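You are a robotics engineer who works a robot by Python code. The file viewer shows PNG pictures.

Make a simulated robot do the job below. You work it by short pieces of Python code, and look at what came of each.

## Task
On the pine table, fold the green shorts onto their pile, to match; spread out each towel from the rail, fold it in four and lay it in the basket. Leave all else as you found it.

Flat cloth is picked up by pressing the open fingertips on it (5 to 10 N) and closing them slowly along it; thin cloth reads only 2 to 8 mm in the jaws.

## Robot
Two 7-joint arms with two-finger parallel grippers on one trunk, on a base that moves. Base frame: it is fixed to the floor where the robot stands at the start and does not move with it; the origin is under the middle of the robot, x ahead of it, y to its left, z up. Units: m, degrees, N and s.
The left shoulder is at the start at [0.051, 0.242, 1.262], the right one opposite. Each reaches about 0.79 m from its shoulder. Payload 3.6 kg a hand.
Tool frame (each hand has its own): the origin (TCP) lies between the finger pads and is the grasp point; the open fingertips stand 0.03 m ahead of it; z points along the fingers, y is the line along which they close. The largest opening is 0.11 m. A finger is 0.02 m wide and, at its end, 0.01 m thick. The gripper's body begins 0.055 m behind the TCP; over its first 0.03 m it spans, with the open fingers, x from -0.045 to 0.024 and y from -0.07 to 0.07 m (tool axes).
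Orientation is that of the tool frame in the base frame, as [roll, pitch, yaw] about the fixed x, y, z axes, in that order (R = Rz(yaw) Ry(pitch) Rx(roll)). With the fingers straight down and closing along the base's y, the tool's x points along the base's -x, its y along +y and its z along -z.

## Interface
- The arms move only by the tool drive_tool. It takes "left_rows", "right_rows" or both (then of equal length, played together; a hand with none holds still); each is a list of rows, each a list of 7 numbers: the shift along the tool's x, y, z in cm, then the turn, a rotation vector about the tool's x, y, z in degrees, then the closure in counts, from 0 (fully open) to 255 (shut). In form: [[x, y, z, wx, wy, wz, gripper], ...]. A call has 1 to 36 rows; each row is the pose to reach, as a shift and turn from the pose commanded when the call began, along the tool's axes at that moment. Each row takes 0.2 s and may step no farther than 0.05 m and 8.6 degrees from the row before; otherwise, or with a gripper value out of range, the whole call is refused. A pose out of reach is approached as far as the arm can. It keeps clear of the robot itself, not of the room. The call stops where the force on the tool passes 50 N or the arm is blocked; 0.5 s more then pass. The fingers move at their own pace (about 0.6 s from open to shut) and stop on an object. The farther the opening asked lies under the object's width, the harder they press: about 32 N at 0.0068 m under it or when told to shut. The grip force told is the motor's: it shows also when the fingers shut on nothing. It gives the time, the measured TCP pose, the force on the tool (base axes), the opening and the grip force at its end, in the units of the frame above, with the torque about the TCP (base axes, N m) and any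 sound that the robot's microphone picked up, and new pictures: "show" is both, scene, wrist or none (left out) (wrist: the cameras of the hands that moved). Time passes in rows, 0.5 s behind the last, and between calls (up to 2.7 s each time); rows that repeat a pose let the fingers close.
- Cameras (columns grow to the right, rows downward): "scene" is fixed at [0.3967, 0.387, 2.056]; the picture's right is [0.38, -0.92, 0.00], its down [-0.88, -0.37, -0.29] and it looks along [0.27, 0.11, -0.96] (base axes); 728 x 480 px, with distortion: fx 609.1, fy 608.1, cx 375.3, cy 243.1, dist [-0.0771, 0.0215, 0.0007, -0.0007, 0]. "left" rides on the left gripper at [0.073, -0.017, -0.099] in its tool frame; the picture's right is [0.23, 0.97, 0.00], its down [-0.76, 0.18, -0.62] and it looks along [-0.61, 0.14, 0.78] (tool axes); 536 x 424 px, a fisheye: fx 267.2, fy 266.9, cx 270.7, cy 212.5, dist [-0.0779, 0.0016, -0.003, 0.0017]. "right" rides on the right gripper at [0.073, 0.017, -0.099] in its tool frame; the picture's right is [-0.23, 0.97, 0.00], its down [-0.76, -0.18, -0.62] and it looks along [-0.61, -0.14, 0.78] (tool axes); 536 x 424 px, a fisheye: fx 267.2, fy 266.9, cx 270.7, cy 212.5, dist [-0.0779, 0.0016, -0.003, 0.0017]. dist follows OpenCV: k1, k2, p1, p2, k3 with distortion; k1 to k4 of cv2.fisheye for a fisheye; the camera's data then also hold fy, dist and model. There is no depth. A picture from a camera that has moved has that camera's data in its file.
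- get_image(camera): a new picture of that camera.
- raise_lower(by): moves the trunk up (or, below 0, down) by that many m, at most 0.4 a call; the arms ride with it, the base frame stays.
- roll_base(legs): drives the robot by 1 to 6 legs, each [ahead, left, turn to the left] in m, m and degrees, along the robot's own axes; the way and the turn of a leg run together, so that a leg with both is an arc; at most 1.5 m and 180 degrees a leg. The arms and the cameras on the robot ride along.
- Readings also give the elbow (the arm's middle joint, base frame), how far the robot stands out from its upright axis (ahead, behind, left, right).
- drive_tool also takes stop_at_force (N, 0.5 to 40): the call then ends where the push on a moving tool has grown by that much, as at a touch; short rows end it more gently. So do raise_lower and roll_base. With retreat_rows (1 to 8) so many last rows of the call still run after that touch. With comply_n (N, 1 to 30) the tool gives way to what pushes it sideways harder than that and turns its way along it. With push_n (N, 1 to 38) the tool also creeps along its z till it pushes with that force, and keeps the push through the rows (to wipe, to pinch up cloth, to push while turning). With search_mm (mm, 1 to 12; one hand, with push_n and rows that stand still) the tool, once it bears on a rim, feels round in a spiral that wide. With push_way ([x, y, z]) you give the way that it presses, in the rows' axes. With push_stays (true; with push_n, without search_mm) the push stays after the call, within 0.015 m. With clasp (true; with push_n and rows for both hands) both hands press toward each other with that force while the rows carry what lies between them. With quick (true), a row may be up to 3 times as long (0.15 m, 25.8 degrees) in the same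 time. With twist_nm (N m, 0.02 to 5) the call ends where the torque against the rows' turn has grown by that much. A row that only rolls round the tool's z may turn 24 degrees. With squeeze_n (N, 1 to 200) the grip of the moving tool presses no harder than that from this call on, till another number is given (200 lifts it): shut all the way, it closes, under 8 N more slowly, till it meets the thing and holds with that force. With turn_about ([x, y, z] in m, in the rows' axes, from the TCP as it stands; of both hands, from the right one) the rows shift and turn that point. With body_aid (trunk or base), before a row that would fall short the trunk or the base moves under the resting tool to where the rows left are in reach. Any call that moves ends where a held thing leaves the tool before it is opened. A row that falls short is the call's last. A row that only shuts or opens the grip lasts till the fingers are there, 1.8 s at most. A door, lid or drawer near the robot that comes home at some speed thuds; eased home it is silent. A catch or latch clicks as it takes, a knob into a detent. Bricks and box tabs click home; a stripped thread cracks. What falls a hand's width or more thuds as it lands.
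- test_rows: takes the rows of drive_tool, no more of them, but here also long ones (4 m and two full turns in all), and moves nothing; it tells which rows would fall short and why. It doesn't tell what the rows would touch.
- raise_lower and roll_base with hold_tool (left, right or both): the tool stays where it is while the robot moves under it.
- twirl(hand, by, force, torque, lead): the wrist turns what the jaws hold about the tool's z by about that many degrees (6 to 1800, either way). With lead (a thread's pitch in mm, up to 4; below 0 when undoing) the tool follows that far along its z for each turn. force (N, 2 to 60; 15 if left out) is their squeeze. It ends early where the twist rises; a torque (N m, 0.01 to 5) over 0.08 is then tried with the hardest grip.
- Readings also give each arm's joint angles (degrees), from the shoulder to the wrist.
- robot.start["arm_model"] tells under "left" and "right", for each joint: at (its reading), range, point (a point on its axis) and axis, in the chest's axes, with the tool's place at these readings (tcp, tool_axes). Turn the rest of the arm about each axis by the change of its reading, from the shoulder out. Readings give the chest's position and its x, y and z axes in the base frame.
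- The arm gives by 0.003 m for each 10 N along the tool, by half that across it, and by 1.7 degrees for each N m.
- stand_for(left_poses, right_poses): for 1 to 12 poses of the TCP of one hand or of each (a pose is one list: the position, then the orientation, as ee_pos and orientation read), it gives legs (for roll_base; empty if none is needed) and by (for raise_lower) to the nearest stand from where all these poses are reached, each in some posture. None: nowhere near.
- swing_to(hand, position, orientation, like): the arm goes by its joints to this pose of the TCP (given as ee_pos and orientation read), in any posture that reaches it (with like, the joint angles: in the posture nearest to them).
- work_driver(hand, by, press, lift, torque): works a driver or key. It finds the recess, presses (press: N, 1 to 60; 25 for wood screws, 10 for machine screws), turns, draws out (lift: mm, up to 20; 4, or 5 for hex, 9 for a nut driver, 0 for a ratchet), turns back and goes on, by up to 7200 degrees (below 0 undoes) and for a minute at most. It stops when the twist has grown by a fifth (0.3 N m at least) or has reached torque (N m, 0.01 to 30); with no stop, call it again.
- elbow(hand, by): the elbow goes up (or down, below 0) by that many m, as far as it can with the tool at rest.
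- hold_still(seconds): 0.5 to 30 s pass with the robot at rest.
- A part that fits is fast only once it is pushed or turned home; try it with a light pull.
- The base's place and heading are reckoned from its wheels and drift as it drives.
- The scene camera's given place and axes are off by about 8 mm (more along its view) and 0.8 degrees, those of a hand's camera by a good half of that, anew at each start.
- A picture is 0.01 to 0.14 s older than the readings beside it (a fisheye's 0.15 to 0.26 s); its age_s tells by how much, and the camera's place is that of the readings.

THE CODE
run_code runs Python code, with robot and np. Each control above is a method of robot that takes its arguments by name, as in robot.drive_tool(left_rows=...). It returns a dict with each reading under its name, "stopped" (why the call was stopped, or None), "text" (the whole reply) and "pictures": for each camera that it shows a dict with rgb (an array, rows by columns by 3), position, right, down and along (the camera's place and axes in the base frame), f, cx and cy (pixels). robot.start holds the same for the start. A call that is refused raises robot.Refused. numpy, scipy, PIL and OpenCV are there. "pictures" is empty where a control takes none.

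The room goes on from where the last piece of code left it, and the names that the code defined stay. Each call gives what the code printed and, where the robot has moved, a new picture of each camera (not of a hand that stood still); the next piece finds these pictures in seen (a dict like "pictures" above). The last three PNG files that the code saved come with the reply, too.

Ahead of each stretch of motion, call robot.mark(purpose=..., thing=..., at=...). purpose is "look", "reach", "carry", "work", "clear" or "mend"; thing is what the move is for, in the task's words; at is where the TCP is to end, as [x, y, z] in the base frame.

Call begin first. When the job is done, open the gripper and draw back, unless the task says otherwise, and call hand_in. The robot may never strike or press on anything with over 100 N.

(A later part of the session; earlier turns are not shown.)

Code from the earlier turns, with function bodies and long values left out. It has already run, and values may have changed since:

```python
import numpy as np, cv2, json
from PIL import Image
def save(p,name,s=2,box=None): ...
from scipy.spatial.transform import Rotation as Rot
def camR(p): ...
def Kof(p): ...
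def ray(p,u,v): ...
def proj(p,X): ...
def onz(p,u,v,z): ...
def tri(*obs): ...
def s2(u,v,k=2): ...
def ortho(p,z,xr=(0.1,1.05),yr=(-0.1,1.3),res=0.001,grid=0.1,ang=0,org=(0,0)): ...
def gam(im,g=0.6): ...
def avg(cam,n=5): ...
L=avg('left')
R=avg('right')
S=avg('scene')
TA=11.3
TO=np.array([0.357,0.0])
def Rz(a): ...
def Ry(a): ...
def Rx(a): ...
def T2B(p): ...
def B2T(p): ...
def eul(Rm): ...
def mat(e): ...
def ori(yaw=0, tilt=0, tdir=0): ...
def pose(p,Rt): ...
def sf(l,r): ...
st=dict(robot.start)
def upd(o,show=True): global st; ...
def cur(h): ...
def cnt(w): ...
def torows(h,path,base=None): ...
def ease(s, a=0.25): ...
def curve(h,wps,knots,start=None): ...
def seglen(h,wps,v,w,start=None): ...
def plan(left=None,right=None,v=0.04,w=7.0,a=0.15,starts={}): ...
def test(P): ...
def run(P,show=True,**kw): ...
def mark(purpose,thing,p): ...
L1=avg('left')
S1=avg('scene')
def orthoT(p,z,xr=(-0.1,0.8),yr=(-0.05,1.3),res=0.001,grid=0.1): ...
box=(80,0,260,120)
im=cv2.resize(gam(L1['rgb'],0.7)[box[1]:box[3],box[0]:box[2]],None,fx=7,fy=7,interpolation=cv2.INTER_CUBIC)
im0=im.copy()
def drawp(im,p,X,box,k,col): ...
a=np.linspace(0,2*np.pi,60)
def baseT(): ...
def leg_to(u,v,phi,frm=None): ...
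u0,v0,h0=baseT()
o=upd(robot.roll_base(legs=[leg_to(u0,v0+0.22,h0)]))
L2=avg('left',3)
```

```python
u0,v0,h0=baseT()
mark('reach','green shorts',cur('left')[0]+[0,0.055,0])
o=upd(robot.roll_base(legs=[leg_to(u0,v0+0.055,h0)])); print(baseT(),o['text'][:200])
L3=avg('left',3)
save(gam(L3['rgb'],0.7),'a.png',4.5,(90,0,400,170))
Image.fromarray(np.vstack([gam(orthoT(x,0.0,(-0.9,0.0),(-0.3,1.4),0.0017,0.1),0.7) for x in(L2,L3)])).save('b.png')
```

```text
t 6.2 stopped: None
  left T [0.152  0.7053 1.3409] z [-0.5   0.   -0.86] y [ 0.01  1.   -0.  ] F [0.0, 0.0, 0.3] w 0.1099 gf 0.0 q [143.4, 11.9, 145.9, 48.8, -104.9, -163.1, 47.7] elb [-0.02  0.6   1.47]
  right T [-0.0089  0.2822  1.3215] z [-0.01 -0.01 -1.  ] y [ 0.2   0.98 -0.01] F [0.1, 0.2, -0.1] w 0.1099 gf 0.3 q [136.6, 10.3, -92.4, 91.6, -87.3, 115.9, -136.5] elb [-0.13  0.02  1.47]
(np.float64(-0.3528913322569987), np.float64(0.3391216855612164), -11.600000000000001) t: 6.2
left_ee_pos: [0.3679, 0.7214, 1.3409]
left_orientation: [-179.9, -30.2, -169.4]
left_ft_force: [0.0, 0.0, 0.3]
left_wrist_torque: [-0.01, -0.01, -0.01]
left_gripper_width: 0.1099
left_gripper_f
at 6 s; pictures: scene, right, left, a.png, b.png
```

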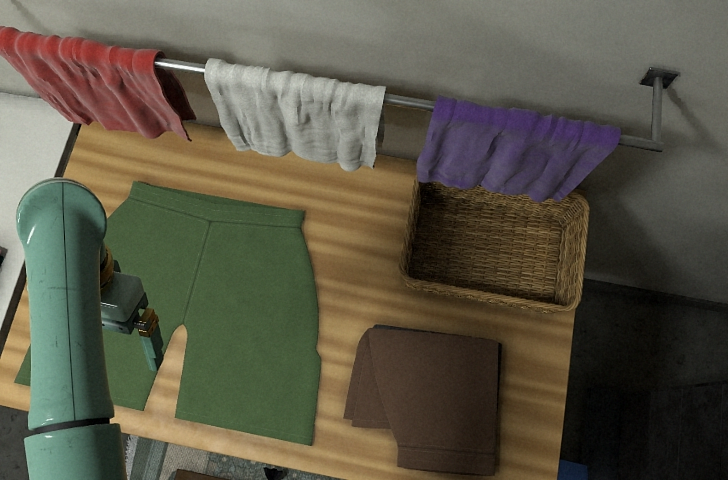

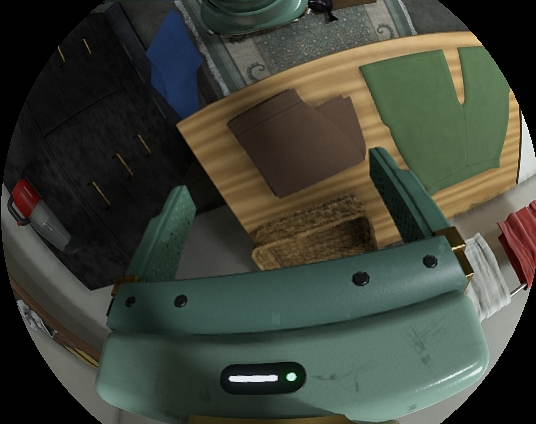

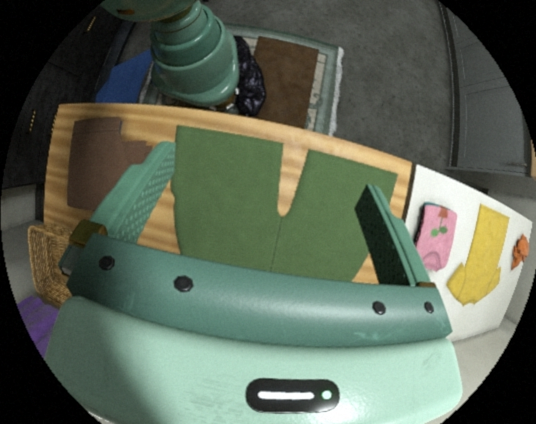

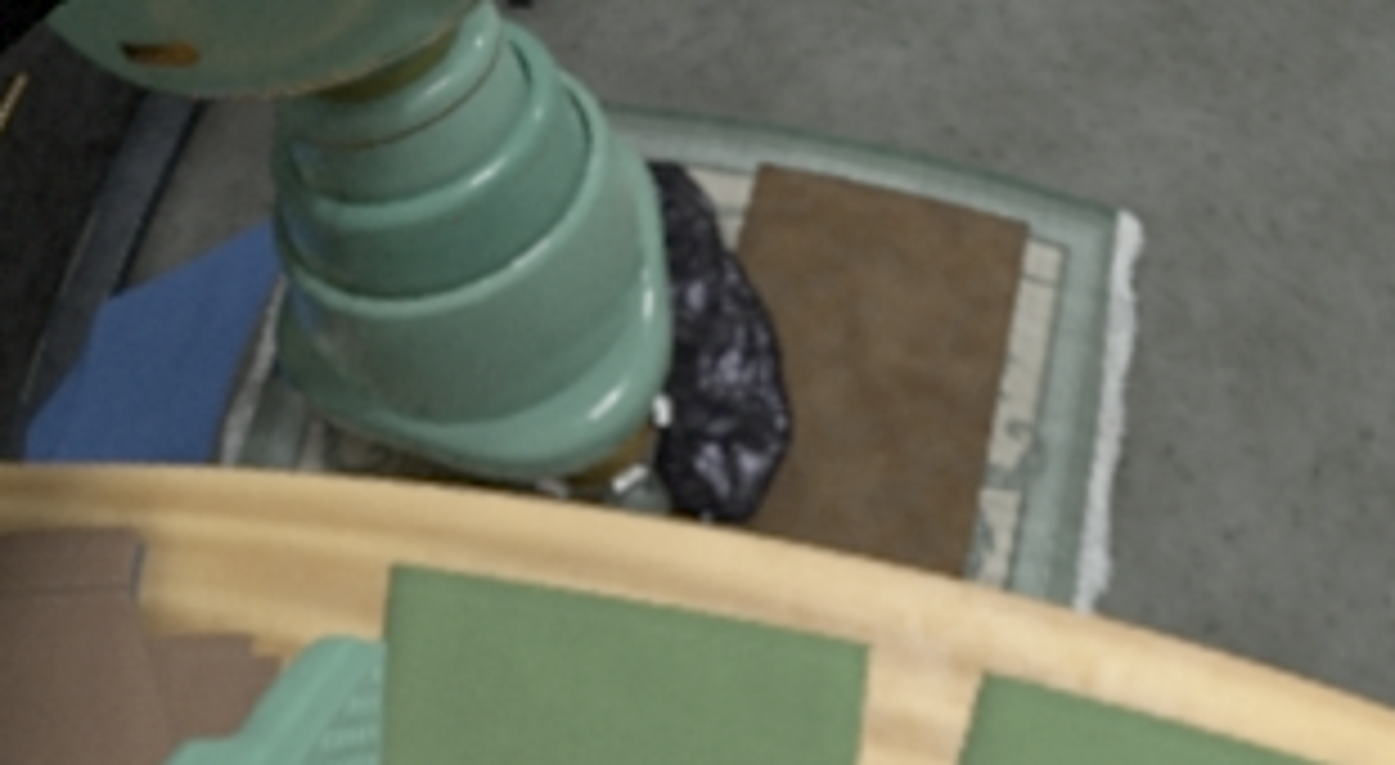

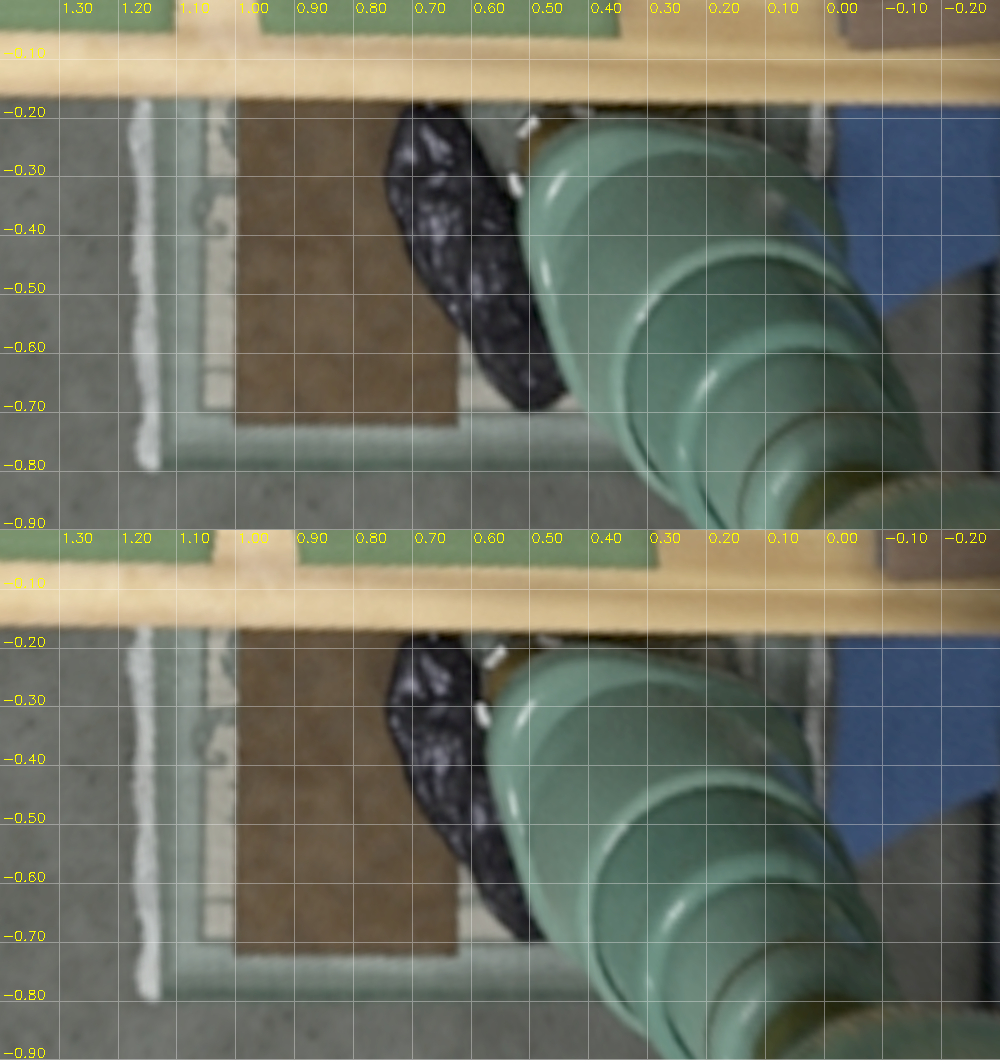

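```python
from scipy.optimize import least_squares
R3=avg('right',3); S3=avg('scene',3)
MC={'left':np.zeros(6),'right':np.zeros(6),'scene':np.zeros(6)}
TA0,TO0=TA,TO.copy()
def toT(p,cam,mc=None,fr=None,dp=0):
    # picture -> table frame, with the camera's mount correction (camera axes)
    mc=MC[cam] if mc is None else mc
    ta,to=(TA0,TO0) if cam=='scene' else (fr or (TA,TO))
    C=camR(p); pos=np.array(p['position'])+C@mc[:3]; C=C@Rot.from_rotvec(mc[3:]).as_matrix()
    C=Rz(-ta)@C; pos=Rz(-ta)@(pos-np.r_[to,0])+dp
    q=dict(p); q.update(position=pos,right=C[:,0],down=C[:,1],along=C[:,2]); return q
def patch(q,c,z,hw,res=0.002):
    return ortho(q,z,(c[0]-hw,c[0]+hw-1e-6),(c[1]-hw,c[1]+hw-1e-6),res,0)
def feat(im):
    f=cv2.GaussianBlur(im.astype(np.float32),(0,0),1.2)+8; f=np.log(f); return np.ascontiguousarray(np.dstack([f[...,0]-f[...,1],0.5*f.mean(2),0.5*(f[...,1]-f[...,2])]))
def match(qa,qb,c,z,hw=0.036,sr=0.036,res=0.002):
    a=feat(patch(qa,c,z,hw,res)); b=feat(patch(qb,c,z,hw+sr,res))
    m=cv2.matchTemplate(b,a,cv2.TM_CCOEFF_NORMED); i,j=np.unravel_index(m.argmax(),m.shape)
    if not(0<i<m.shape[0]-1 and 0<j<m.shape[1]-1): return None,0
    di=(m[i-1,j]-m[i+1,j])/(2*(m[i-1,j]-2*m[i,j]+m[i+1,j])); dj=(m[i,j-1]-m[i,j+1])/(2*(m[i,j-1]-2*m[i,j]+m[i,j+1]))
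    n=(m.shape[0]-1)/2
    return np.array([c[0]-(i+di-n)*res,c[1]-(j+dj-n)*res,z]),m[i,j]
LM={'hemR':(0.05,0.49),'hemRi':(0.048,0.78),'hemLi':(0.047,0.846),'hemL':(0.044,1.138),'crotch':(0.235,0.816),'wL':(0.535,1.024),'wR':(0.538,0.617),'pFR':(0.335,0.137),'pNR':(0.065,0.115),'pNL':(0.05,0.32),'pH':(0.11,0.45),'pFL':(0.31,0.41)}
Sref={n:(S3 if n in('hemR','hemRi','wR','pFR','pNR','pNL','pH','pFL') else S) for n in LM}
pics=[(L,'left',0),(R,'right',0),(L1,'left',0),(L2,'left',1),(L3,'left',2),(R3,'right',2)]
obs=[]
for k,(p,cam,sd) in enumerate(pics):
    q=toT(p,cam); s=''
    for n,c in LM.items():
        sq=toT(Sref[n],'scene'); X,sc=match(sq,q,c,0.77)
        if sc>0.88:
            obs.append((n,k,proj(q,X)[0])); s+=f' {n}:{(1000*(X[:2]-c)).round()}'
    print(k,s)
sq=toT(S,'scene'); Spx={n:proj(sq,[*c,0.77])[0] for n,c in LM.items()}
names=list(LM)
def resid(x):
    ms,ml,mr=x[0:6],x[6:12],x[12:18]; z=x[18]; zp=x[19]; dr=x[20:26].reshape(2,3); dp=x[26:44].reshape(6,3)
    sq=toT(S,'scene',ms); W={n:onz(sq,*Spx[n],z+(zp if n[0]=='p' else 0.003)) for n in names}; r=[]
    Q=[toT(p,cam,ml if cam=='left' else mr,(TA0+dr[sd-1,2],TO0+dr[sd-1,:2]) if sd else (TA0,TO0),dp[k]) for k,(p,cam,sd) in enumerate(pics)]
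    for n,k,uv in obs: r+=list((proj(Q[k],W[n])[0]-uv)/0.6)
    a=np.radians(1)
    return np.r_[r,ms/[.006,.006,.012,.5*a,.5*a,.5*a],ml/[.003,.003,.005,.3*a,.3*a,.3*a],mr/[.003,.003,.005,.3*a,.3*a,.3*a],(zp-0.015)/0.008,(dr/[.005,.005,.3]).ravel(),dp.ravel()/0.002]
x0=np.zeros(44);x0[18]=0.77;x0[19]=0.015
sol=least_squares(resid,x0,loss='soft_l1',x_scale='jac'); x=sol.x
np.set_printoptions(precision=4,suppress=True,linewidth=160)
print(x[:18].reshape(3,6),x[18:20],x[20:26],np.sqrt(np.mean(sol.fun[:2*len(obs)]**2))*0.6)
```

```text
0  hemR:[-2. 12.] hemRi:[ 2. 14.] hemLi:[ 3. 18.] crotch:[ 6. 13.] wL:[12. 12.] wR:[1. 7.] pH:[-4.  9.] pFL:[-5.  9.]
1  hemR:[12. -1.] wR:[ 9. -7.] pH:[13.  2.] pFL:[8. 7.]
2  hemR:[-4. 15.] hemRi:[ 2. 15.] hemLi:[ 4. 19.] pH:[-5. 10.] pFL:[-7.  7.]
3  hemR:[-7.  8.] hemRi:[-2.  7.] hemLi:[ 0. 10.] crotch:[2. 5.]
4  hemR:[-8.  6.] hemRi:[-2.  5.] hemLi:[-0.  8.] crotch:[1. 2.]
5  hemR:[10. -6.] hemRi:[ 12. -11.] hemLi:[ 13. -11.] crotch:[ 11. -13.] wL:[ 14. -14.] pFR:[ 4. -8.] pH:[ 9. -7.]
[[ 0.0014  0.0022  0.0085 -0.0004 -0.0003  0.0143]
 [-0.0005  0.0014  0.0021 -0.0015 -0.0091 -0.0101]
 [ 0.     -0.0008 -0.0087  0.0059  0.0005  0.0004]] [0.7747 0.0073] [-0.0008 -0.0013 -0.0078 -0.0006 -0.0043 -0.01  ] 0.3943048514182865
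at 6 s; pictures: none, as the robot has not moved
```

```python
MC={'scene':x[0:6].copy(),'left':x[6:12].copy(),'right':x[12:18].copy()}; ZT=0.775
TA=TA0+x[25]; TO=TO0+x[23:25]
def top(p,cam,z,xr=(-0.05,0.75),yr=(-0.05,1.25),res=0.001,grid=0.05): return ortho(toT(p,cam),z,xr,yr,res,grid)
Sm=dict(S); rgb=S['rgb'].copy(); rgb[300:,250:470]=S3['rgb'][300:,250:470]; Sm['rgb']=rgb
Image.fromarray(top(Sm,'scene',ZT+0.003)).save('a.png')
Image.fromarray(gam(top(Sm,'scene',ZT+0.015,(0,0.4),(0.05,0.55),0.0004),0.7)).save('b.png')
AM=robot.start['arm_model']
def fk(h,q):
    m=AM[h]; Rm=np.eye(3); t=np.zeros(3); P=[];A=[]
    for i in range(7):
        a=np.array(m['axis'][i]);a=a/np.linalg.norm(a); p=np.array(m['point'][i]); P.append(Rm@p+t);A.append(Rm@a)
        th=np.radians(q[i]-m['at'][i]); K=np.array([[0,-a[2],a[1]],[a[2],0,-a[0]],[-a[1],a[0],0]]); E=np.eye(3)+np.sin(th)*K+(1-np.cos(th))*K@K
        t=Rm@(p-E@p)+t; Rm=Rm@E
    return Rm@np.array(m['tcp'])+t,Rm@np.array(m['tool_axes']).T,np.array(P),np.array(A)
C=np.array(st['chest axes']).T; cp=np.array(st['chest position'])
for h in('left','right'):
    p,Rm,P,A=fk(h,st[h+'_joint angles']); print(C@p+cp,st[h+'_ee_pos'],eul(C@Rm),st[h+'_orientation'])
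    p,Rm,P,A=fk(h,np.zeros(7)); print(P,A,p,Rm)
```

```text
[0.3566 0.7393 1.3354] [0.3679, 0.7214, 1.3409] [-178.9194  -29.86   -169.9986] [-179.9, -30.2, -169.4]
[[ 0.0099  0.1908 -0.0058]
 [ 0.01    0.2589 -0.0068]
 [ 0.0108  0.2576 -0.1003]
 [ 0.0418  0.2545 -0.3185]
 [ 0.0134  0.2534 -0.4109]
 [ 0.0151  0.2508 -0.6067]
 [ 0.0155  0.25   -0.6617]] [[-0.0013 -0.9999  0.0136]
 [ 1.     -0.0012  0.0084]
 [-0.0084  0.0135  0.9999]
 [-0.0014 -0.9999  0.0135]
 [-0.0085  0.0135  0.9999]
 [-0.0054 -0.8591  0.5118]
 [-0.0085  0.0135  0.9999]] [ 0.0166  0.2482 -0.7967] [[-1.      0.0013  0.0085]
 [ 0.0011  0.9999 -0.0135]
 [-0.0085 -0.0135 -0.9998]]
[0.2817 0.2928 1.3214] [0.293, 0.275, 1.3215] [-178.8013    0.1334  179.6374] [-179.6, -0.4, 179.6]
[[ 0.0094 -0.1565 -0.001 ]
 [ 0.0093 -0.2245 -0.    ]
 [ 0.0101 -0.2258 -0.0936]
 [ 0.0411 -0.2288 -0.3118]
 [ 0.0127 -0.2301 -0.4042]
 [ 0.0143 -0.2327 -0.5999]
 [ 0.0147 -0.2335 -0.6549]] [[-0.0013 -0.9999  0.0136]
 [-1.      0.0012 -0.0083]
 [ 0.0083 -0.0137 -0.9999]
 [-0.0013 -0.9999  0.0137]
 [ 0.0083 -0.0137 -0.9999]
 [ 0.003  -0.8727 -0.4883]
 [ 0.0082 -0.0136 -0.9999]] [ 0.0158 -0.2353 -0.7899] [[-1.      0.0013  0.0082]
 [ 0.0012  0.9999 -0.0136]
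 [-0.0082 -0.0136 -0.9999]]
at 6 s; pictures: a.png, b.png
```

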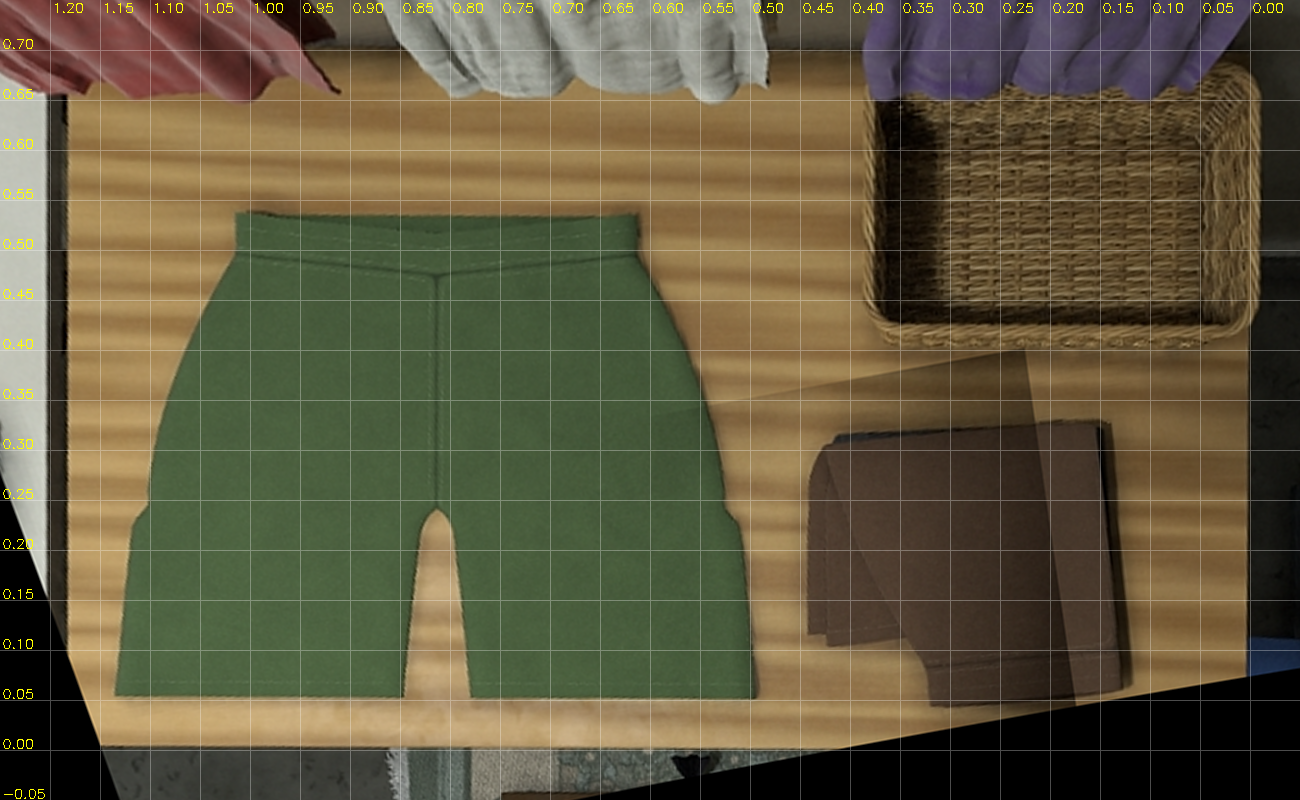

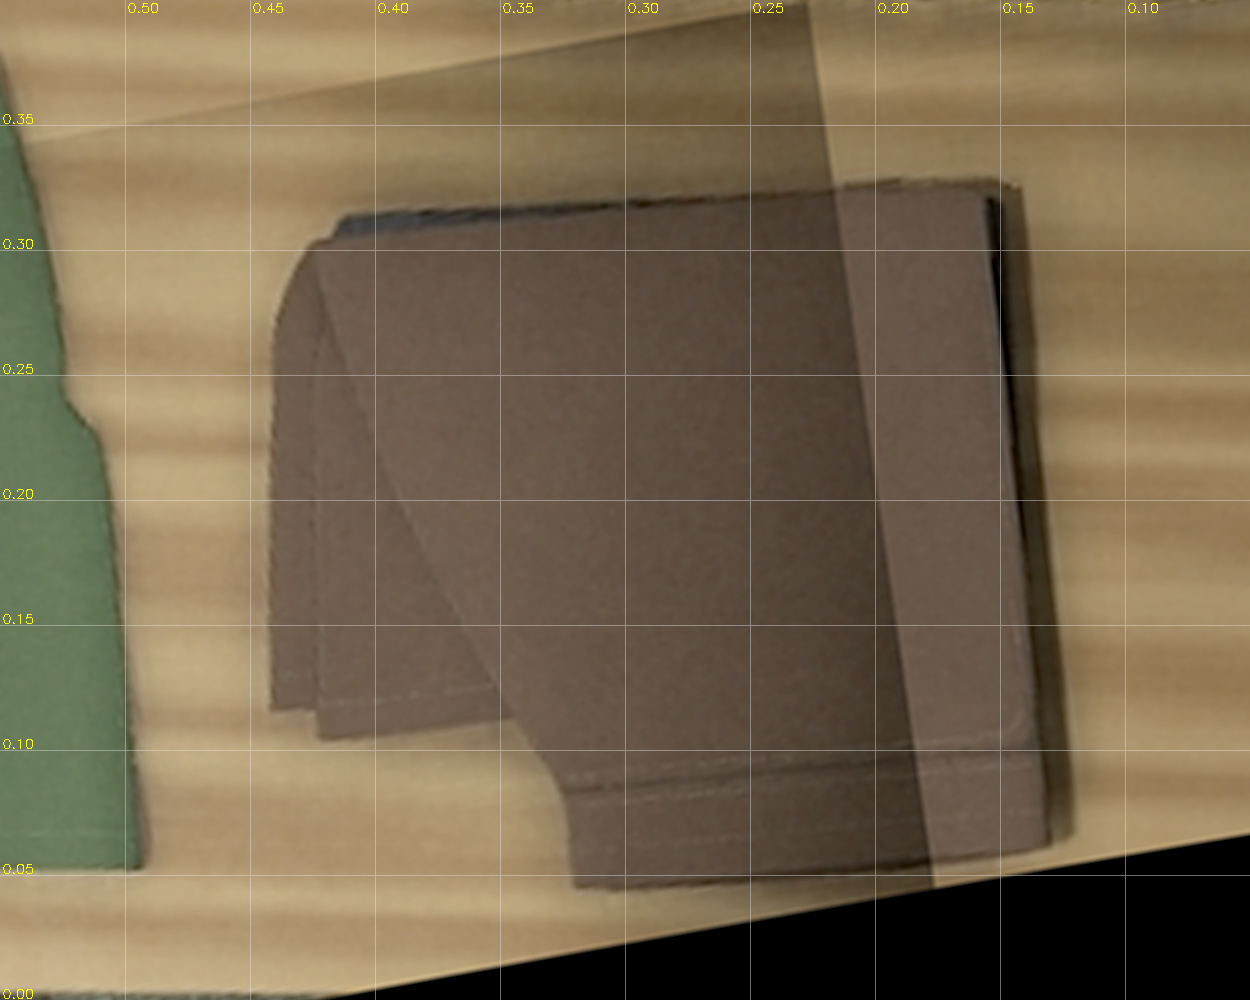

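```python
import time
def emu(P,stand,dz=0):
    u0,v0,h0=baseT(); M=Rz(h0-stand[2])
    return {h:[(M@(p-[stand[0],stand[1],dz])+[u0,v0,0],M@Rm,g) for p,Rm,g in x] for h,x in P.items()}
def tpose(stand,dz,left=None,right=None,quiet=False):
    P=emu({h:[(np.array(w[0],float),w[1],0) for w in x] for h,x in(('left',left),('right',right)) if x},stand,dz)
    t=robot.test_rows(**{h+'_rows':torows(h,x) for h,x in P.items()})['text']; return t
t0=time.time()
zg=ZT+0.03
for ub,vb,ph in[(-0.19,0.5,25),(-0.19,0.55,20),(-0.19,0.6,15),(-0.19,0.6,25)]:
    print((ub,vb,ph),tpose((ub,vb,ph),-0.07,left=[((0.1,0.55,1.0),ori(0,0)),((0.08,0.51,zg),ori(0,0))],right=[((0.45,0.55,1.0),ori(0,25)),((0.505,0.63,zg),ori(0,25))]))
for ub,vb,ph in[(-0.19,0.8,25),(-0.19,0.85,25),(-0.19,0.9,20),(-0.19,0.9,25),(-0.19,0.95,15)]:
    print((ub,vb,ph),tpose((ub,vb,ph),-0.07,left=[((0.08,1.0,1.0),ori(0,0)),((0.08,1.12,zg),ori(0,0))],right=[((0.5,0.93,0.95),ori(0,25)),((0.505,1.0,zg),ori(0,25))]))
print(time.time()-t0)
```

```text
(-0.19, 0.5, 25) left hand would fall short: row 1, 2 (row 1: joint 2, 3 at its end (1 is at the shoulder); short by 0.417 m and 32.0 degrees; another posture of the arm reaches the last pose; with body_aid the robot looks for a place from which the rows are in reach)
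right hand would fall short: row 2 (row 2: the arm is stretched; short by 0.004 m and 0.0 degrees; the last pose is in reach with the trunk moved by -0.1 m; with body_aid the robot looks for a place from which the rows are in reach)
(-0.19, 0.55, 20) left hand would fall short: row 1, 2 (row 1: joint 2, 3 at its end (1 is at the shoulder); short by 0.439 m and 29.0 degrees; another posture of the arm reaches the last pose; with body_aid the robot looks for a place from which the rows are in reach)
(-0.19, 0.6, 15) left hand would fall short: row 1, 2 (row 1: joint 2, 3 at its end (1 is at the shoulder); short by 0.461 m and 27.0 degrees; the last pose is in reach with the trunk moved by -0.1 m; with body_aid the robot looks for a place from which the rows are in reach)
(-0.19, 0.6, 25) left hand would fall short: row 1, 2 (row 1: joint 2, 3 at its end (1 is at the shoulder); short by 0.508 m and 33.0 degrees; no clear posture reaches the last pose from here; it does with the base -0.071 m ahead and -0.071 to the left; it does with the tool turned by [-14.0, 6.0, 0.0] degrees about the base axes; with body_aid the robot looks for a place from which the rows are in reach)
(-0.19, 0.8, 25) left hand would fall short: row 1, 2 (row 1: joint 2, 3 at its end (1 is at the shoulder); short by 0.28 m and 27.0 degrees; another posture of the arm reaches the last pose; with body_aid the robot looks for a place from which the rows are in reach)
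right hand would fall short: row 2 (row 2: the arm is stretched; short by 0.079 m and 0.0 degrees; the last pose is in reach with the trunk moved by -0.2 m; with body_aid the robot looks for a place from which the rows are in reach)
(-0.19, 0.85, 25) left hand would fall short: row 1, 2 (row 1: joint 2, 3 at its end (1 is at the shoulder); short by 0.325 m and 28.0 degrees; another posture of the arm reaches the last pose; with body_aid the robot looks for a place from which the rows are in reach)
right hand would fall short: row 2 (row 2: the arm is stretched; short by 0.024 m and 0.0 degrees; the last pose is in reach with the trunk moved by -0.15 m; with body_aid the robot looks for a place from which the rows are in reach)
(-0.19, 0.9, 20) left hand would fall short: row 1, 2 (row 1: joint 2, 3 at its end (1 is at the shoulder); short by 0.347 m and 27.0 degrees; another posture of the arm reaches the last pose; with body_aid the robot looks for a place from which the rows are in reach)
right hand would fall short: row 2 (row 2: the arm is stretched; short by 0.014 m and 0.0 degrees; the last pose is in reach with the trunk moved by -0.1 m; with body_aid the robot looks for a place from which the rows are in reach)
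(-0.19, 0.9, 25) left hand would fall short: row 1, 2 (row 1: joint 2, 3 at its end (1 is at the shoulder); short by 0.37 m and 30.0 degrees; another posture of the arm reaches the last pose; with body_aid the robot looks for a place from which the rows are in reach)
(-0.19, 0.95, 15) left hand would fall short: row 1, 2 (row 1: joint 2, 3 at its end (1 is at the shoulder); short by 0.37 m and 26.0 degrees; another posture of the arm reaches the last pose; with body_aid the robot looks for a place from which the rows are in reach)
right hand would fall short: row 2 (row 2: the arm is stretched; short by 0.007 m and 0.0 degrees; the last pose is in reach with the trunk moved by -0.1 m; with body_aid the robot looks for a place from which the rows are in reach)
2.7088072299957275
at 6 s; pictures: scene
```

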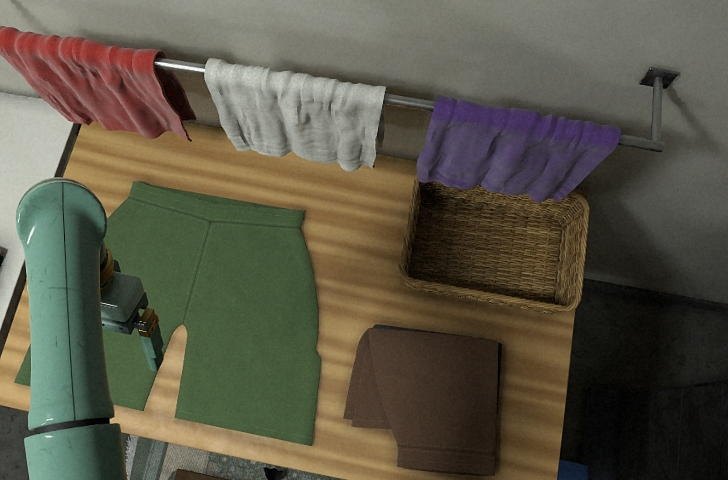

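```python
print(st['t'], baseT(), cur('left')[0], cur('right')[0])
def chest_from(h):
    p,Rm,_,_=fk(h,st[h+'_joint angles']); pt,Rt=cur(h); C=Rt@Rm.T; return pt-C@p,C
for h in('left','right'):
    c,C=chest_from(h); u0,v0,h0=baseT(); print(h,Rz(-h0)@(c-[u0,v0,0]),eul(Rz(-h0)@C))
CH_P=np.array([0.043,-0.014,1.268]); CH_R=Ry(5.2)@Rx(0.6)
def chestT(stand,dz): return Rz(stand[2])@(CH_P+[0,0,dz])+[stand[0],stand[1],0],Rz(stand[2])@CH_R
LIM=np.array(AM['left']['range'])
def ik(h,p,Rm,ch,q0,qn=None,it=60):
    c,C=ch; pc=C.T@(np.array(p)-c); Rc=C.T@Rm; q=np.array(q0,float)
    for i in range(it):
        t,Rt,P,A=fk(h,q); e=np.r_[pc-t,0.25*Rot.from_matrix(Rc@Rt.T).as_rotvec()]
        J=np.vstack([np.cross(A,t-P).T,0.25*A.T]); n=np.linalg.norm(e)
        if n<3e-4 and (qn is None or i>15): break
        Ji=J.T@np.linalg.inv(J@J.T+(1e-4+0.02*n)*np.eye(6)); dq=Ji@(e*min(1,0.1/n))
        if qn is not None and i<it-15: dq+=(np.eye(7)-Ji@J)@np.radians(qn-q)*0.15
        q=np.clip(q+np.degrees(dq),LIM[:,0]+1,LIM[:,1]-1)
    t,Rt,P,A=fk(h,q); return q,n,(P@C.T+c)
rng=np.random.default_rng(0)
def sols(h,p,Rm,ch,n=25):
    out=[]
    for i in range(n):
        q0=np.r_[rng.uniform(0,70),rng.uniform(10,70),rng.uniform(-60,60),rng.uniform(30,100),rng.uniform(-150,150,3)]
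        q,e,P=ik(h,p,Rm,ch,q0)
        if e<0.002: out.append((np.min(np.minimum(q-LIM[:,0],LIM[:,1]-q)),q,P))
    return sorted(out,key=lambda a:-a[0])
A_=(-0.19,0.53,25)
for h,p,Rm in(('left',(0.08,0.51,zg),ori(0,0)),('right',(0.505,0.63,zg),ori(0,25))):
    for m,q,P in sols(h,p,Rm,chestT(A_,-0.12))[:10]: print(h,round(m),q.round(),'elb',P[3].round(2))
```

```text
6.2 (np.float64(-0.35154786352686407), np.float64(0.3432086566171855), np.float64(-11.589951014791701)) [0.1533 0.7095 1.3409] [-0.0075  0.2864  1.3215]
left [ 0.0445 -0.0149  1.2705] [0.7943 5.5243 0.3395]
right [ 0.0437 -0.0142  1.2707] [0.8214 5.5671 0.1952]
left 10 [  69.  -13. -100.   96. -149.  108. -128.] elb [0.04 0.8  1.01]
left 10 [  70.  -13. -100.   96. -149.  108. -127.] elb [0.04 0.8  1.01]
left 9 [  75.  -14. -104.   96.  101. -101.  120.] elb [0.05 0.79 1.04]
left 6 [  64.  -12.  -96.   96. -158.  115. -134.] elb [0.03 0.79 0.99]
left 1 [  61.  -12.  -94.   96. -163.  120. -138.] elb [0.02 0.79 0.98]
left 1 [  41.  -13.  -79.   96.  157.  147. -171.] elb [-0.04  0.76  0.91]
left 1 [  30.  -16.  -72.   96.   95. -163.  130.] elb [-0.08  0.73  0.88]
left 1 [  30.  -16.  -72.   96.   95. -163.  130.] elb [-0.08  0.73  0.88]
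left 1 [  61.  -12.  -94.   96. -163.  120. -138.] elb [0.02 0.79 0.98]
right 37 [ 72.  14. -75.  45.  69. -80.  84.] elb [0.24 0.41 1.03]
right 36 [ 71.  13. -71.  45.  66. -81.  83.] elb [0.24 0.41 1.03]
right 35 [ 67.  12. -61.  45.  59. -84.  81.] elb [0.23 0.42 1.01]
right 30 [ 61.   7. -41.  45.  45. -89.  75.] elb [0.21 0.43 0.99]
right 29 [ 61.   6. -38.  45.  42. -90.  74.] elb [0.21 0.43 0.99]
right 28 [ 60.   5. -34.  45.  39. -90.  73.] elb [0.21 0.44 0.99]
right 20 [ 56.  -3. -12.  45.  20. -91.  63.] elb [0.19 0.47 0.97]
right 16 [  92.    9. -131.   45. -102.   55. -125.] elb [0.25 0.44 1.11]
right 9 [ 57. -14.  17.  45.  -7. -85.  49.] elb [0.16 0.51 0.98]
right 8 [ 57. -15.  18.  45.  -9. -85.  49.] elb [0.16 0.51 0.98]
at 6 s; pictures: none, as the robot has not moved
```

```python
QN={'left':np.array([45,30,-50,80,-40,-90,-40.]),'right':np.array([45,30,-50,80,40,-90,60.])}
def armpts(P,p,Rm):
    s=np.linspace(0,1,6)[:,None]
    return np.vstack([P[1]+(P[3]-P[1])*s[3:],P[3]+(P[5]-P[3])*s[1:],P[5]+(np.array(p)-Rm[:,2]*0.06-P[5])*s[1:]])
def torso_clear(X,ch):
    c,C=ch; Y=(X-c)@C; Y[:,1]-=0.017
    r=np.hypot(Y[:,0]/0.13,Y[:,1]/0.17); d=(r-1)*np.hypot(Y[:,0],Y[:,1])/r
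    return d.min()-0.05
def best(h,p,Rm,ch,n=6,seeds=None):
    res=None
    seeds=seeds if seeds is not None else [np.r_[50,25,a,70,b] for a in(-40,-80) for b in((-60,-90,-60),(60,-90,60),(120,90,120),(-120,90,-120))]
    for q0 in seeds:
        q,e,P=ik(h,p,Rm,ch,q0,it=40)
        if e>0.002: continue
        m=np.min(np.minimum(q-LIM[:,0],LIM[:,1]-q)); X=armpts(P,p,Rm); tc=torso_clear(X,ch)
        sc=min(m/15,tc/0.04,(P[3][2]-ZT-0.07)/0.05)
        if res is None or sc>res[0]: res=(sc,q,X,m,tc)
    return res
def score(stand,dz,l,r,**k):
    ch=chestT(stand,dz); a=best('left',*l,ch,**k); b=best('right',*r,ch,**k)
    if a is None or b is None: return -9,a,b
    d=np.linalg.norm(a[2][:,None]-b[2][None],axis=2).min()
    return min(a[0],b[0],(d-0.11)/0.04),a,b
t0=time.time()
sd=[np.r_[50,25,a,70,b] for a in(-45,-85) for b in((-60,-90,-60),(60,-90,60))]
Ws,We,Hs,He=((0.505,0.63,zg),ori(0,25)),((0.505,1.0,zg),ori(0,25)),((0.08,0.51,zg),ori(0,0)),((0.08,1.12,zg),ori(0,0))
for ph in(10,20,30):
    print('R waist',ph,'start',[(vb,round(score((-0.18,vb,ph),-0.12,Hs,Ws,seeds=sd)[0],1)) for vb in(0.4,0.45,0.5,0.55,0.6)],'end',[(vb,round(score((-0.18,vb,ph),-0.12,He,We,seeds=sd)[0],1)) for vb in(0.85,0.9,0.95,1.0)])
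for ph in(-10,-20,-30):
    print('L waist',ph,'start',[(vb,round(score((-0.18,vb,ph),-0.12,Ws,Hs,seeds=sd)[0],1)) for vb in(0.6,0.65,0.7,0.75)],'end',[(vb,round(score((-0.18,vb,ph),-0.12,We,He,seeds=sd)[0],1)) for vb in(1.0,1.05,1.1,1.15,1.2)])
print(time.time()-t0)
```

```text
R waist 10 start [(0.4, -9), (0.45, -9), (0.5, -9), (0.55, -9), (0.6, np.float64(-0.2))] end [(0.85, -9), (0.9, -9), (0.95, -9), (1.0, np.float64(1.1))]
R waist 20 start [(0.4, -9), (0.45, -9), (0.5, np.float64(0.5)), (0.55, np.float64(0.8)), (0.6, np.float64(0.2))] end [(0.85, -9), (0.9, np.float64(1.3)), (0.95, np.float64(1.4)), (1.0, np.float64(1.6))]
R waist 30 start [(0.4, -9), (0.45, np.float64(1.4)), (0.5, np.float64(0.8)), (0.55, np.float64(0.3)), (0.6, -9)] end [(0.85, np.float64(1.9)), (0.9, np.float64(1.9)), (0.95, np.float64(2.0)), (1.0, np.float64(1.9))]
L waist -10 start [(0.6, np.float64(1.3)), (0.65, np.float64(1.0)), (0.7, -9), (0.75, -9)] end [(1.0, np.float64(-0.1)), (1.05, -9), (1.1, -9), (1.15, -9), (1.2, -9)]
L waist -20 start [(0.6, np.float64(1.6)), (0.65, np.float64(1.5)), (0.7, np.float64(1.3)), (0.75, np.float64(1.2))] end [(1.0, -9), (1.05, np.float64(0.5)), (1.1, np.float64(1.0)), (1.15, -9), (1.2, -9)]
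L waist -30 start [(0.6, np.float64(1.6)), (0.65, np.float64(2.0)), (0.7, np.float64(1.9)), (0.75, np.float64(1.8))] end [(1.0, -9), (1.05, -9), (1.1, np.float64(0.6)), (1.15, np.float64(1.1)), (1.2, -9)]
2.327300786972046
at 6 s; pictures: none, as the robot has not moved
```

```python
for ph in(30,35,40):
  for lean in(0,12):
    Ws,We,Hs,He=((0.505,0.63,zg),ori(0,25)),((0.505,1.0,zg),ori(0,25)),((0.08,0.51,zg),ori(0,lean,180)),((0.08,1.12,zg),ori(0,20,-90))
    print(ph,lean,'start',[(vb,float(round(score((-0.18,vb,ph),-0.12,Hs,Ws,seeds=sd)[0],1))) for vb in(0.4,0.44,0.48,0.52,0.56)],'end',[(vb,float(round(score((-0.18,vb,ph),-0.12,He,We,seeds=sd)[0],1))) for vb in(0.72,0.76,0.8,0.84)])
sc,a,b=score((-0.18,0.46,35),-0.12,((0.08,0.51,zg),ori(0,0)),Ws,seeds=sd); print(sc,a[1].round(),a[3:],b[1].round(),b[3:])
sc,a,b=score((-0.18,0.8,35),-0.12,He,We,seeds=sd); print(sc,a[1].round(),a[3:],b[1].round(),b[3:])
```

```text
30 0 start [(0.4, -9.0), (0.44, 1.5), (0.48, 1.1), (0.52, 0.6), (0.56, 0.2)] end [(0.72, -9.0), (0.76, -9.0), (0.8, -9.0), (0.84, 2.2)]
30 12 start [(0.4, -9.0), (0.44, 0.9), (0.48, 0.9), (0.52, 0.4), (0.56, -9.0)] end [(0.72, -9.0), (0.76, -9.0), (0.8, -9.0), (0.84, 2.2)]
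35 0 start [(0.4, 0.6), (0.44, 1.2), (0.48, 0.8), (0.52, 0.4), (0.56, -9.0)] end [(0.72, -9.0), (0.76, -9.0), (0.8, 2.3), (0.84, 2.5)]
35 12 start [(0.4, 0.6), (0.44, 1.0), (0.48, 0.6), (0.52, 0.2), (0.56, -9.0)] end [(0.72, -9.0), (0.76, -9.0), (0.8, 2.3), (0.84, 2.5)]
40 0 start [(0.4, 1.4), (0.44, 1.0), (0.48, 0.5), (0.52, 0.1), (0.56, -9.0)] end [(0.72, -9.0), (0.76, 2.1), (0.8, 2.8), (0.84, 2.6)]
40 12 start [(0.4, 1.1), (0.44, 0.7), (0.48, 0.3), (0.52, -9.0), (0.56, -9.0)] end [(0.72, -9.0), (0.76, 2.1), (0.8, 2.8), (0.84, 2.6)]
1.023161244991296 [  54.   -8.  -88.  101.   98. -130.  115.] (np.float64(15.347418674869438), np.float64(0.04662428702112148)) [ 68.  19. -66.  51.  64. -88.  93.] (np.float64(42.14170949588157), np.float64(0.13568891301009223))
2.305444162464324 [  58.   36.  -71.  103.  109. -100.   56.] (np.float64(41.22698673780795), np.float64(0.15879393914984447)) [ 71.  12. -66.  39.  63. -84.  89.] (np.float64(34.581662436964855), np.float64(0.1216538610174525))
at 6 s; pictures: none, as the robot has not moved
```

```python
MID=LIM.mean(1)
def allsol(h,p,Rm,ch,q3s=(-45,-85)):
    out=[]
    for a in q3s:
        for b in((-60,-90,-60),(60,-90,60),(120,90,120),(-120,90,-120),(60,90,-60),(-60,90,60),(60,-90,-60),(-60,-90,60),(-120,90,120),(120,90,-120)):
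            q,e,P=ik(h,p,Rm,ch,np.r_[55,25,a,70,b],it=40)
            if e<0.002 and not any(np.abs(q-o[1]).max()<25 for o in out): out.append((np.min(np.minimum(q-LIM[:,0],LIM[:,1]-q)),q,torso_clear(armpts(P,p,Rm),ch),P[3]))
    return sorted(out,key=lambda a:-a[0])
def show(h,p,Rm,stand,dz,n=4):
    print(h,p,stand,' | '.join(f'{m:.0f} {q.round().astype(int)} tc{tc:.2f}' for m,q,tc,e in allsol(h,p,Rm,chestT(stand,dz))[:n]))
SA=(-0.18,0.45,35); SB=(-0.18,0.79,35); dz=-0.12
for p,Rm,s in(((0.51,0.626,zg),ori(0,25),SA),((0.5,0.69,zg+0.11),ori(0,25),SA),((0.5,0.69,zg+0.11),ori(0,25),SB),((0.51,0.814,zg+0.16),ori(0,25),SB),((0.51,1.0,zg),ori(0,25),SB)): show('right',p,Rm,s,dz)
for p,Rm,s in(((0.08,0.51,zg),ori(0,0),SA),((0.115,0.84,zg+0.26),ori(0,10),SA),((0.115,0.84,zg+0.26),ori(0,10),SB),((0.08,1.1,zg),ori(0,35,-90),SB)): show('left',p,Rm,s,dz)
```

```text
right (0.51, 0.626, 0.805) (-0.18, 0.45, 35) 36 [ 62  13 -45  47  49 -91  85] tc0.12 | 27 [ 57   4 -18  47  27 -94  75] tc0.10 | 7 [  73   18  -76   47 -157   82 -135] tc0.14 | 7 [ 59 -16  33  47 -22 -83  50] tc0.07
right (0.5, 0.69, 0.915) (-0.18, 0.45, 35) 27 [  76    4  -44   38   54 -103   89] tc0.11 | 19 [  72   -4  -18   38   30 -105   81] tc0.10 | 11 [  86    9  -80   38 -153   93 -142] tc0.12 | 3 [ 74 -20  35  38 -25 -93  60] tc0.07
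right (0.5, 0.69, 0.915) (-0.18, 0.79, 35) 44 [  39   62  -27  100   83 -109   90] tc0.19 | 44 [ 64  72 -62 100  86 -93  92] tc0.20 | 21 [  46   -2   38  100   24 -133   36] tc0.09 | 21 [  35   19   18  100   58 -143   68] tc0.12
right (0.51, 0.814, 0.9650000000000001) (-0.18, 0.79, 35) 52 [  75   51  -63   89   91 -112  103] tc0.19 | 34 [  59   40  -34   89   84 -130  102] tc0.17 | 22 [  53   -1   17   89   31 -141   63] tc0.10 | 17 [ 51  20  -5  89 128 147 152] tc0.14
right (0.51, 1.0, 0.805) (-0.18, 0.79, 35) 27 [ 69   4 -47  29  46 -83  80] tc0.11 | 22 [ 65  -1 -21  29  24 -84  74] tc0.10 | 10 [ 66 -13  30  29 -25 -78  58] tc0.08 | 10 [  75    8  -75   30 -154   78 -138] tc0.11
left (0.08, 0.51, 0.805) (-0.18, 0.45, 35) 16 [  44   -7  -80  102   99 -146  118] tc0.04 | 13 [  70   -7 -100  102 -151  109 -139] tc0.06 | 1 [ 34 -10 -72 102 135 163 156] tc0.02
left (0.115, 0.84, 1.065) (-0.18, 0.45, 35) 21 [  86   34  -58  106  140 -143   89] tc0.17 | 8 [  90   36  -64  106 -142  134  164] tc0.17
left (0.115, 0.84, 1.065) (-0.18, 0.79, 35) 12 [ 104  -11  -76  104 -130  121 -141] tc0.03 | 10 [ 151  -13 -108  104  -61   62 -136] tc-0.00 | 9 [  96  -14  -71  104  137 -136  132] tc0.03
left (0.08, 1.1, 0.805) (-0.18, 0.79, 35) 46 [  41   30  -48   97  118 -114   51] tc0.14 | 11 [  45   33  -54   97 -129  107  161] tc0.14 | 1 [  67   39  -85   97 -102   81  171] tc0.17 | 1 [ 27   9 -18  97 162 163 110] tc0.07
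at 6 s; pictures: none, as the robot has not moved
```

```python
mark('reach','green shorts',(0.1,0.66,1.32))
o=upd(robot.roll_base(legs=[leg_to(-0.185,0.45,35)])); print(baseT(), st['stands out'])
La=avg('left',3); Ra=avg('right',3)
save(gam(La['rgb'],0.7),'a.png',4,(60,0,400,200)); save(gam(Ra['rgb'],0.7),'b.png',2.5)
```

```text
t 9.4 stopped: None
  left T [-0.1615  1.1129  1.3386] z [-0.35 -0.32 -0.88] y [-0.71  0.71  0.02] F [0.4, 0.1, 0.1] w 0.1099 gf 0.2 q [137.0, 17.7, 147.3, 39.1, -103.1, -166.1, 48.8] elb [-0.21  0.96  1.44]
  right T [0.0348 0.7069 1.321 ] z [ 0. -0. -1.] y [-0.57  0.82 -0.01] F [-0.3, 0.4, 0.0] w 0.1099 gf 0.1 q [135.5, 2.7, -94.9, 82.4, -88.2, 116.8, -139.8] elb [0.12 0.48 1.46]
(np.float64(-0.24630922055715848), np.float64(0.5041194332168119), np.float64(34.910048985208306)) [0.56, 0.3, 0.53, 0.34]
at 9 s; pictures: scene, right, left, a.png, b.png
```

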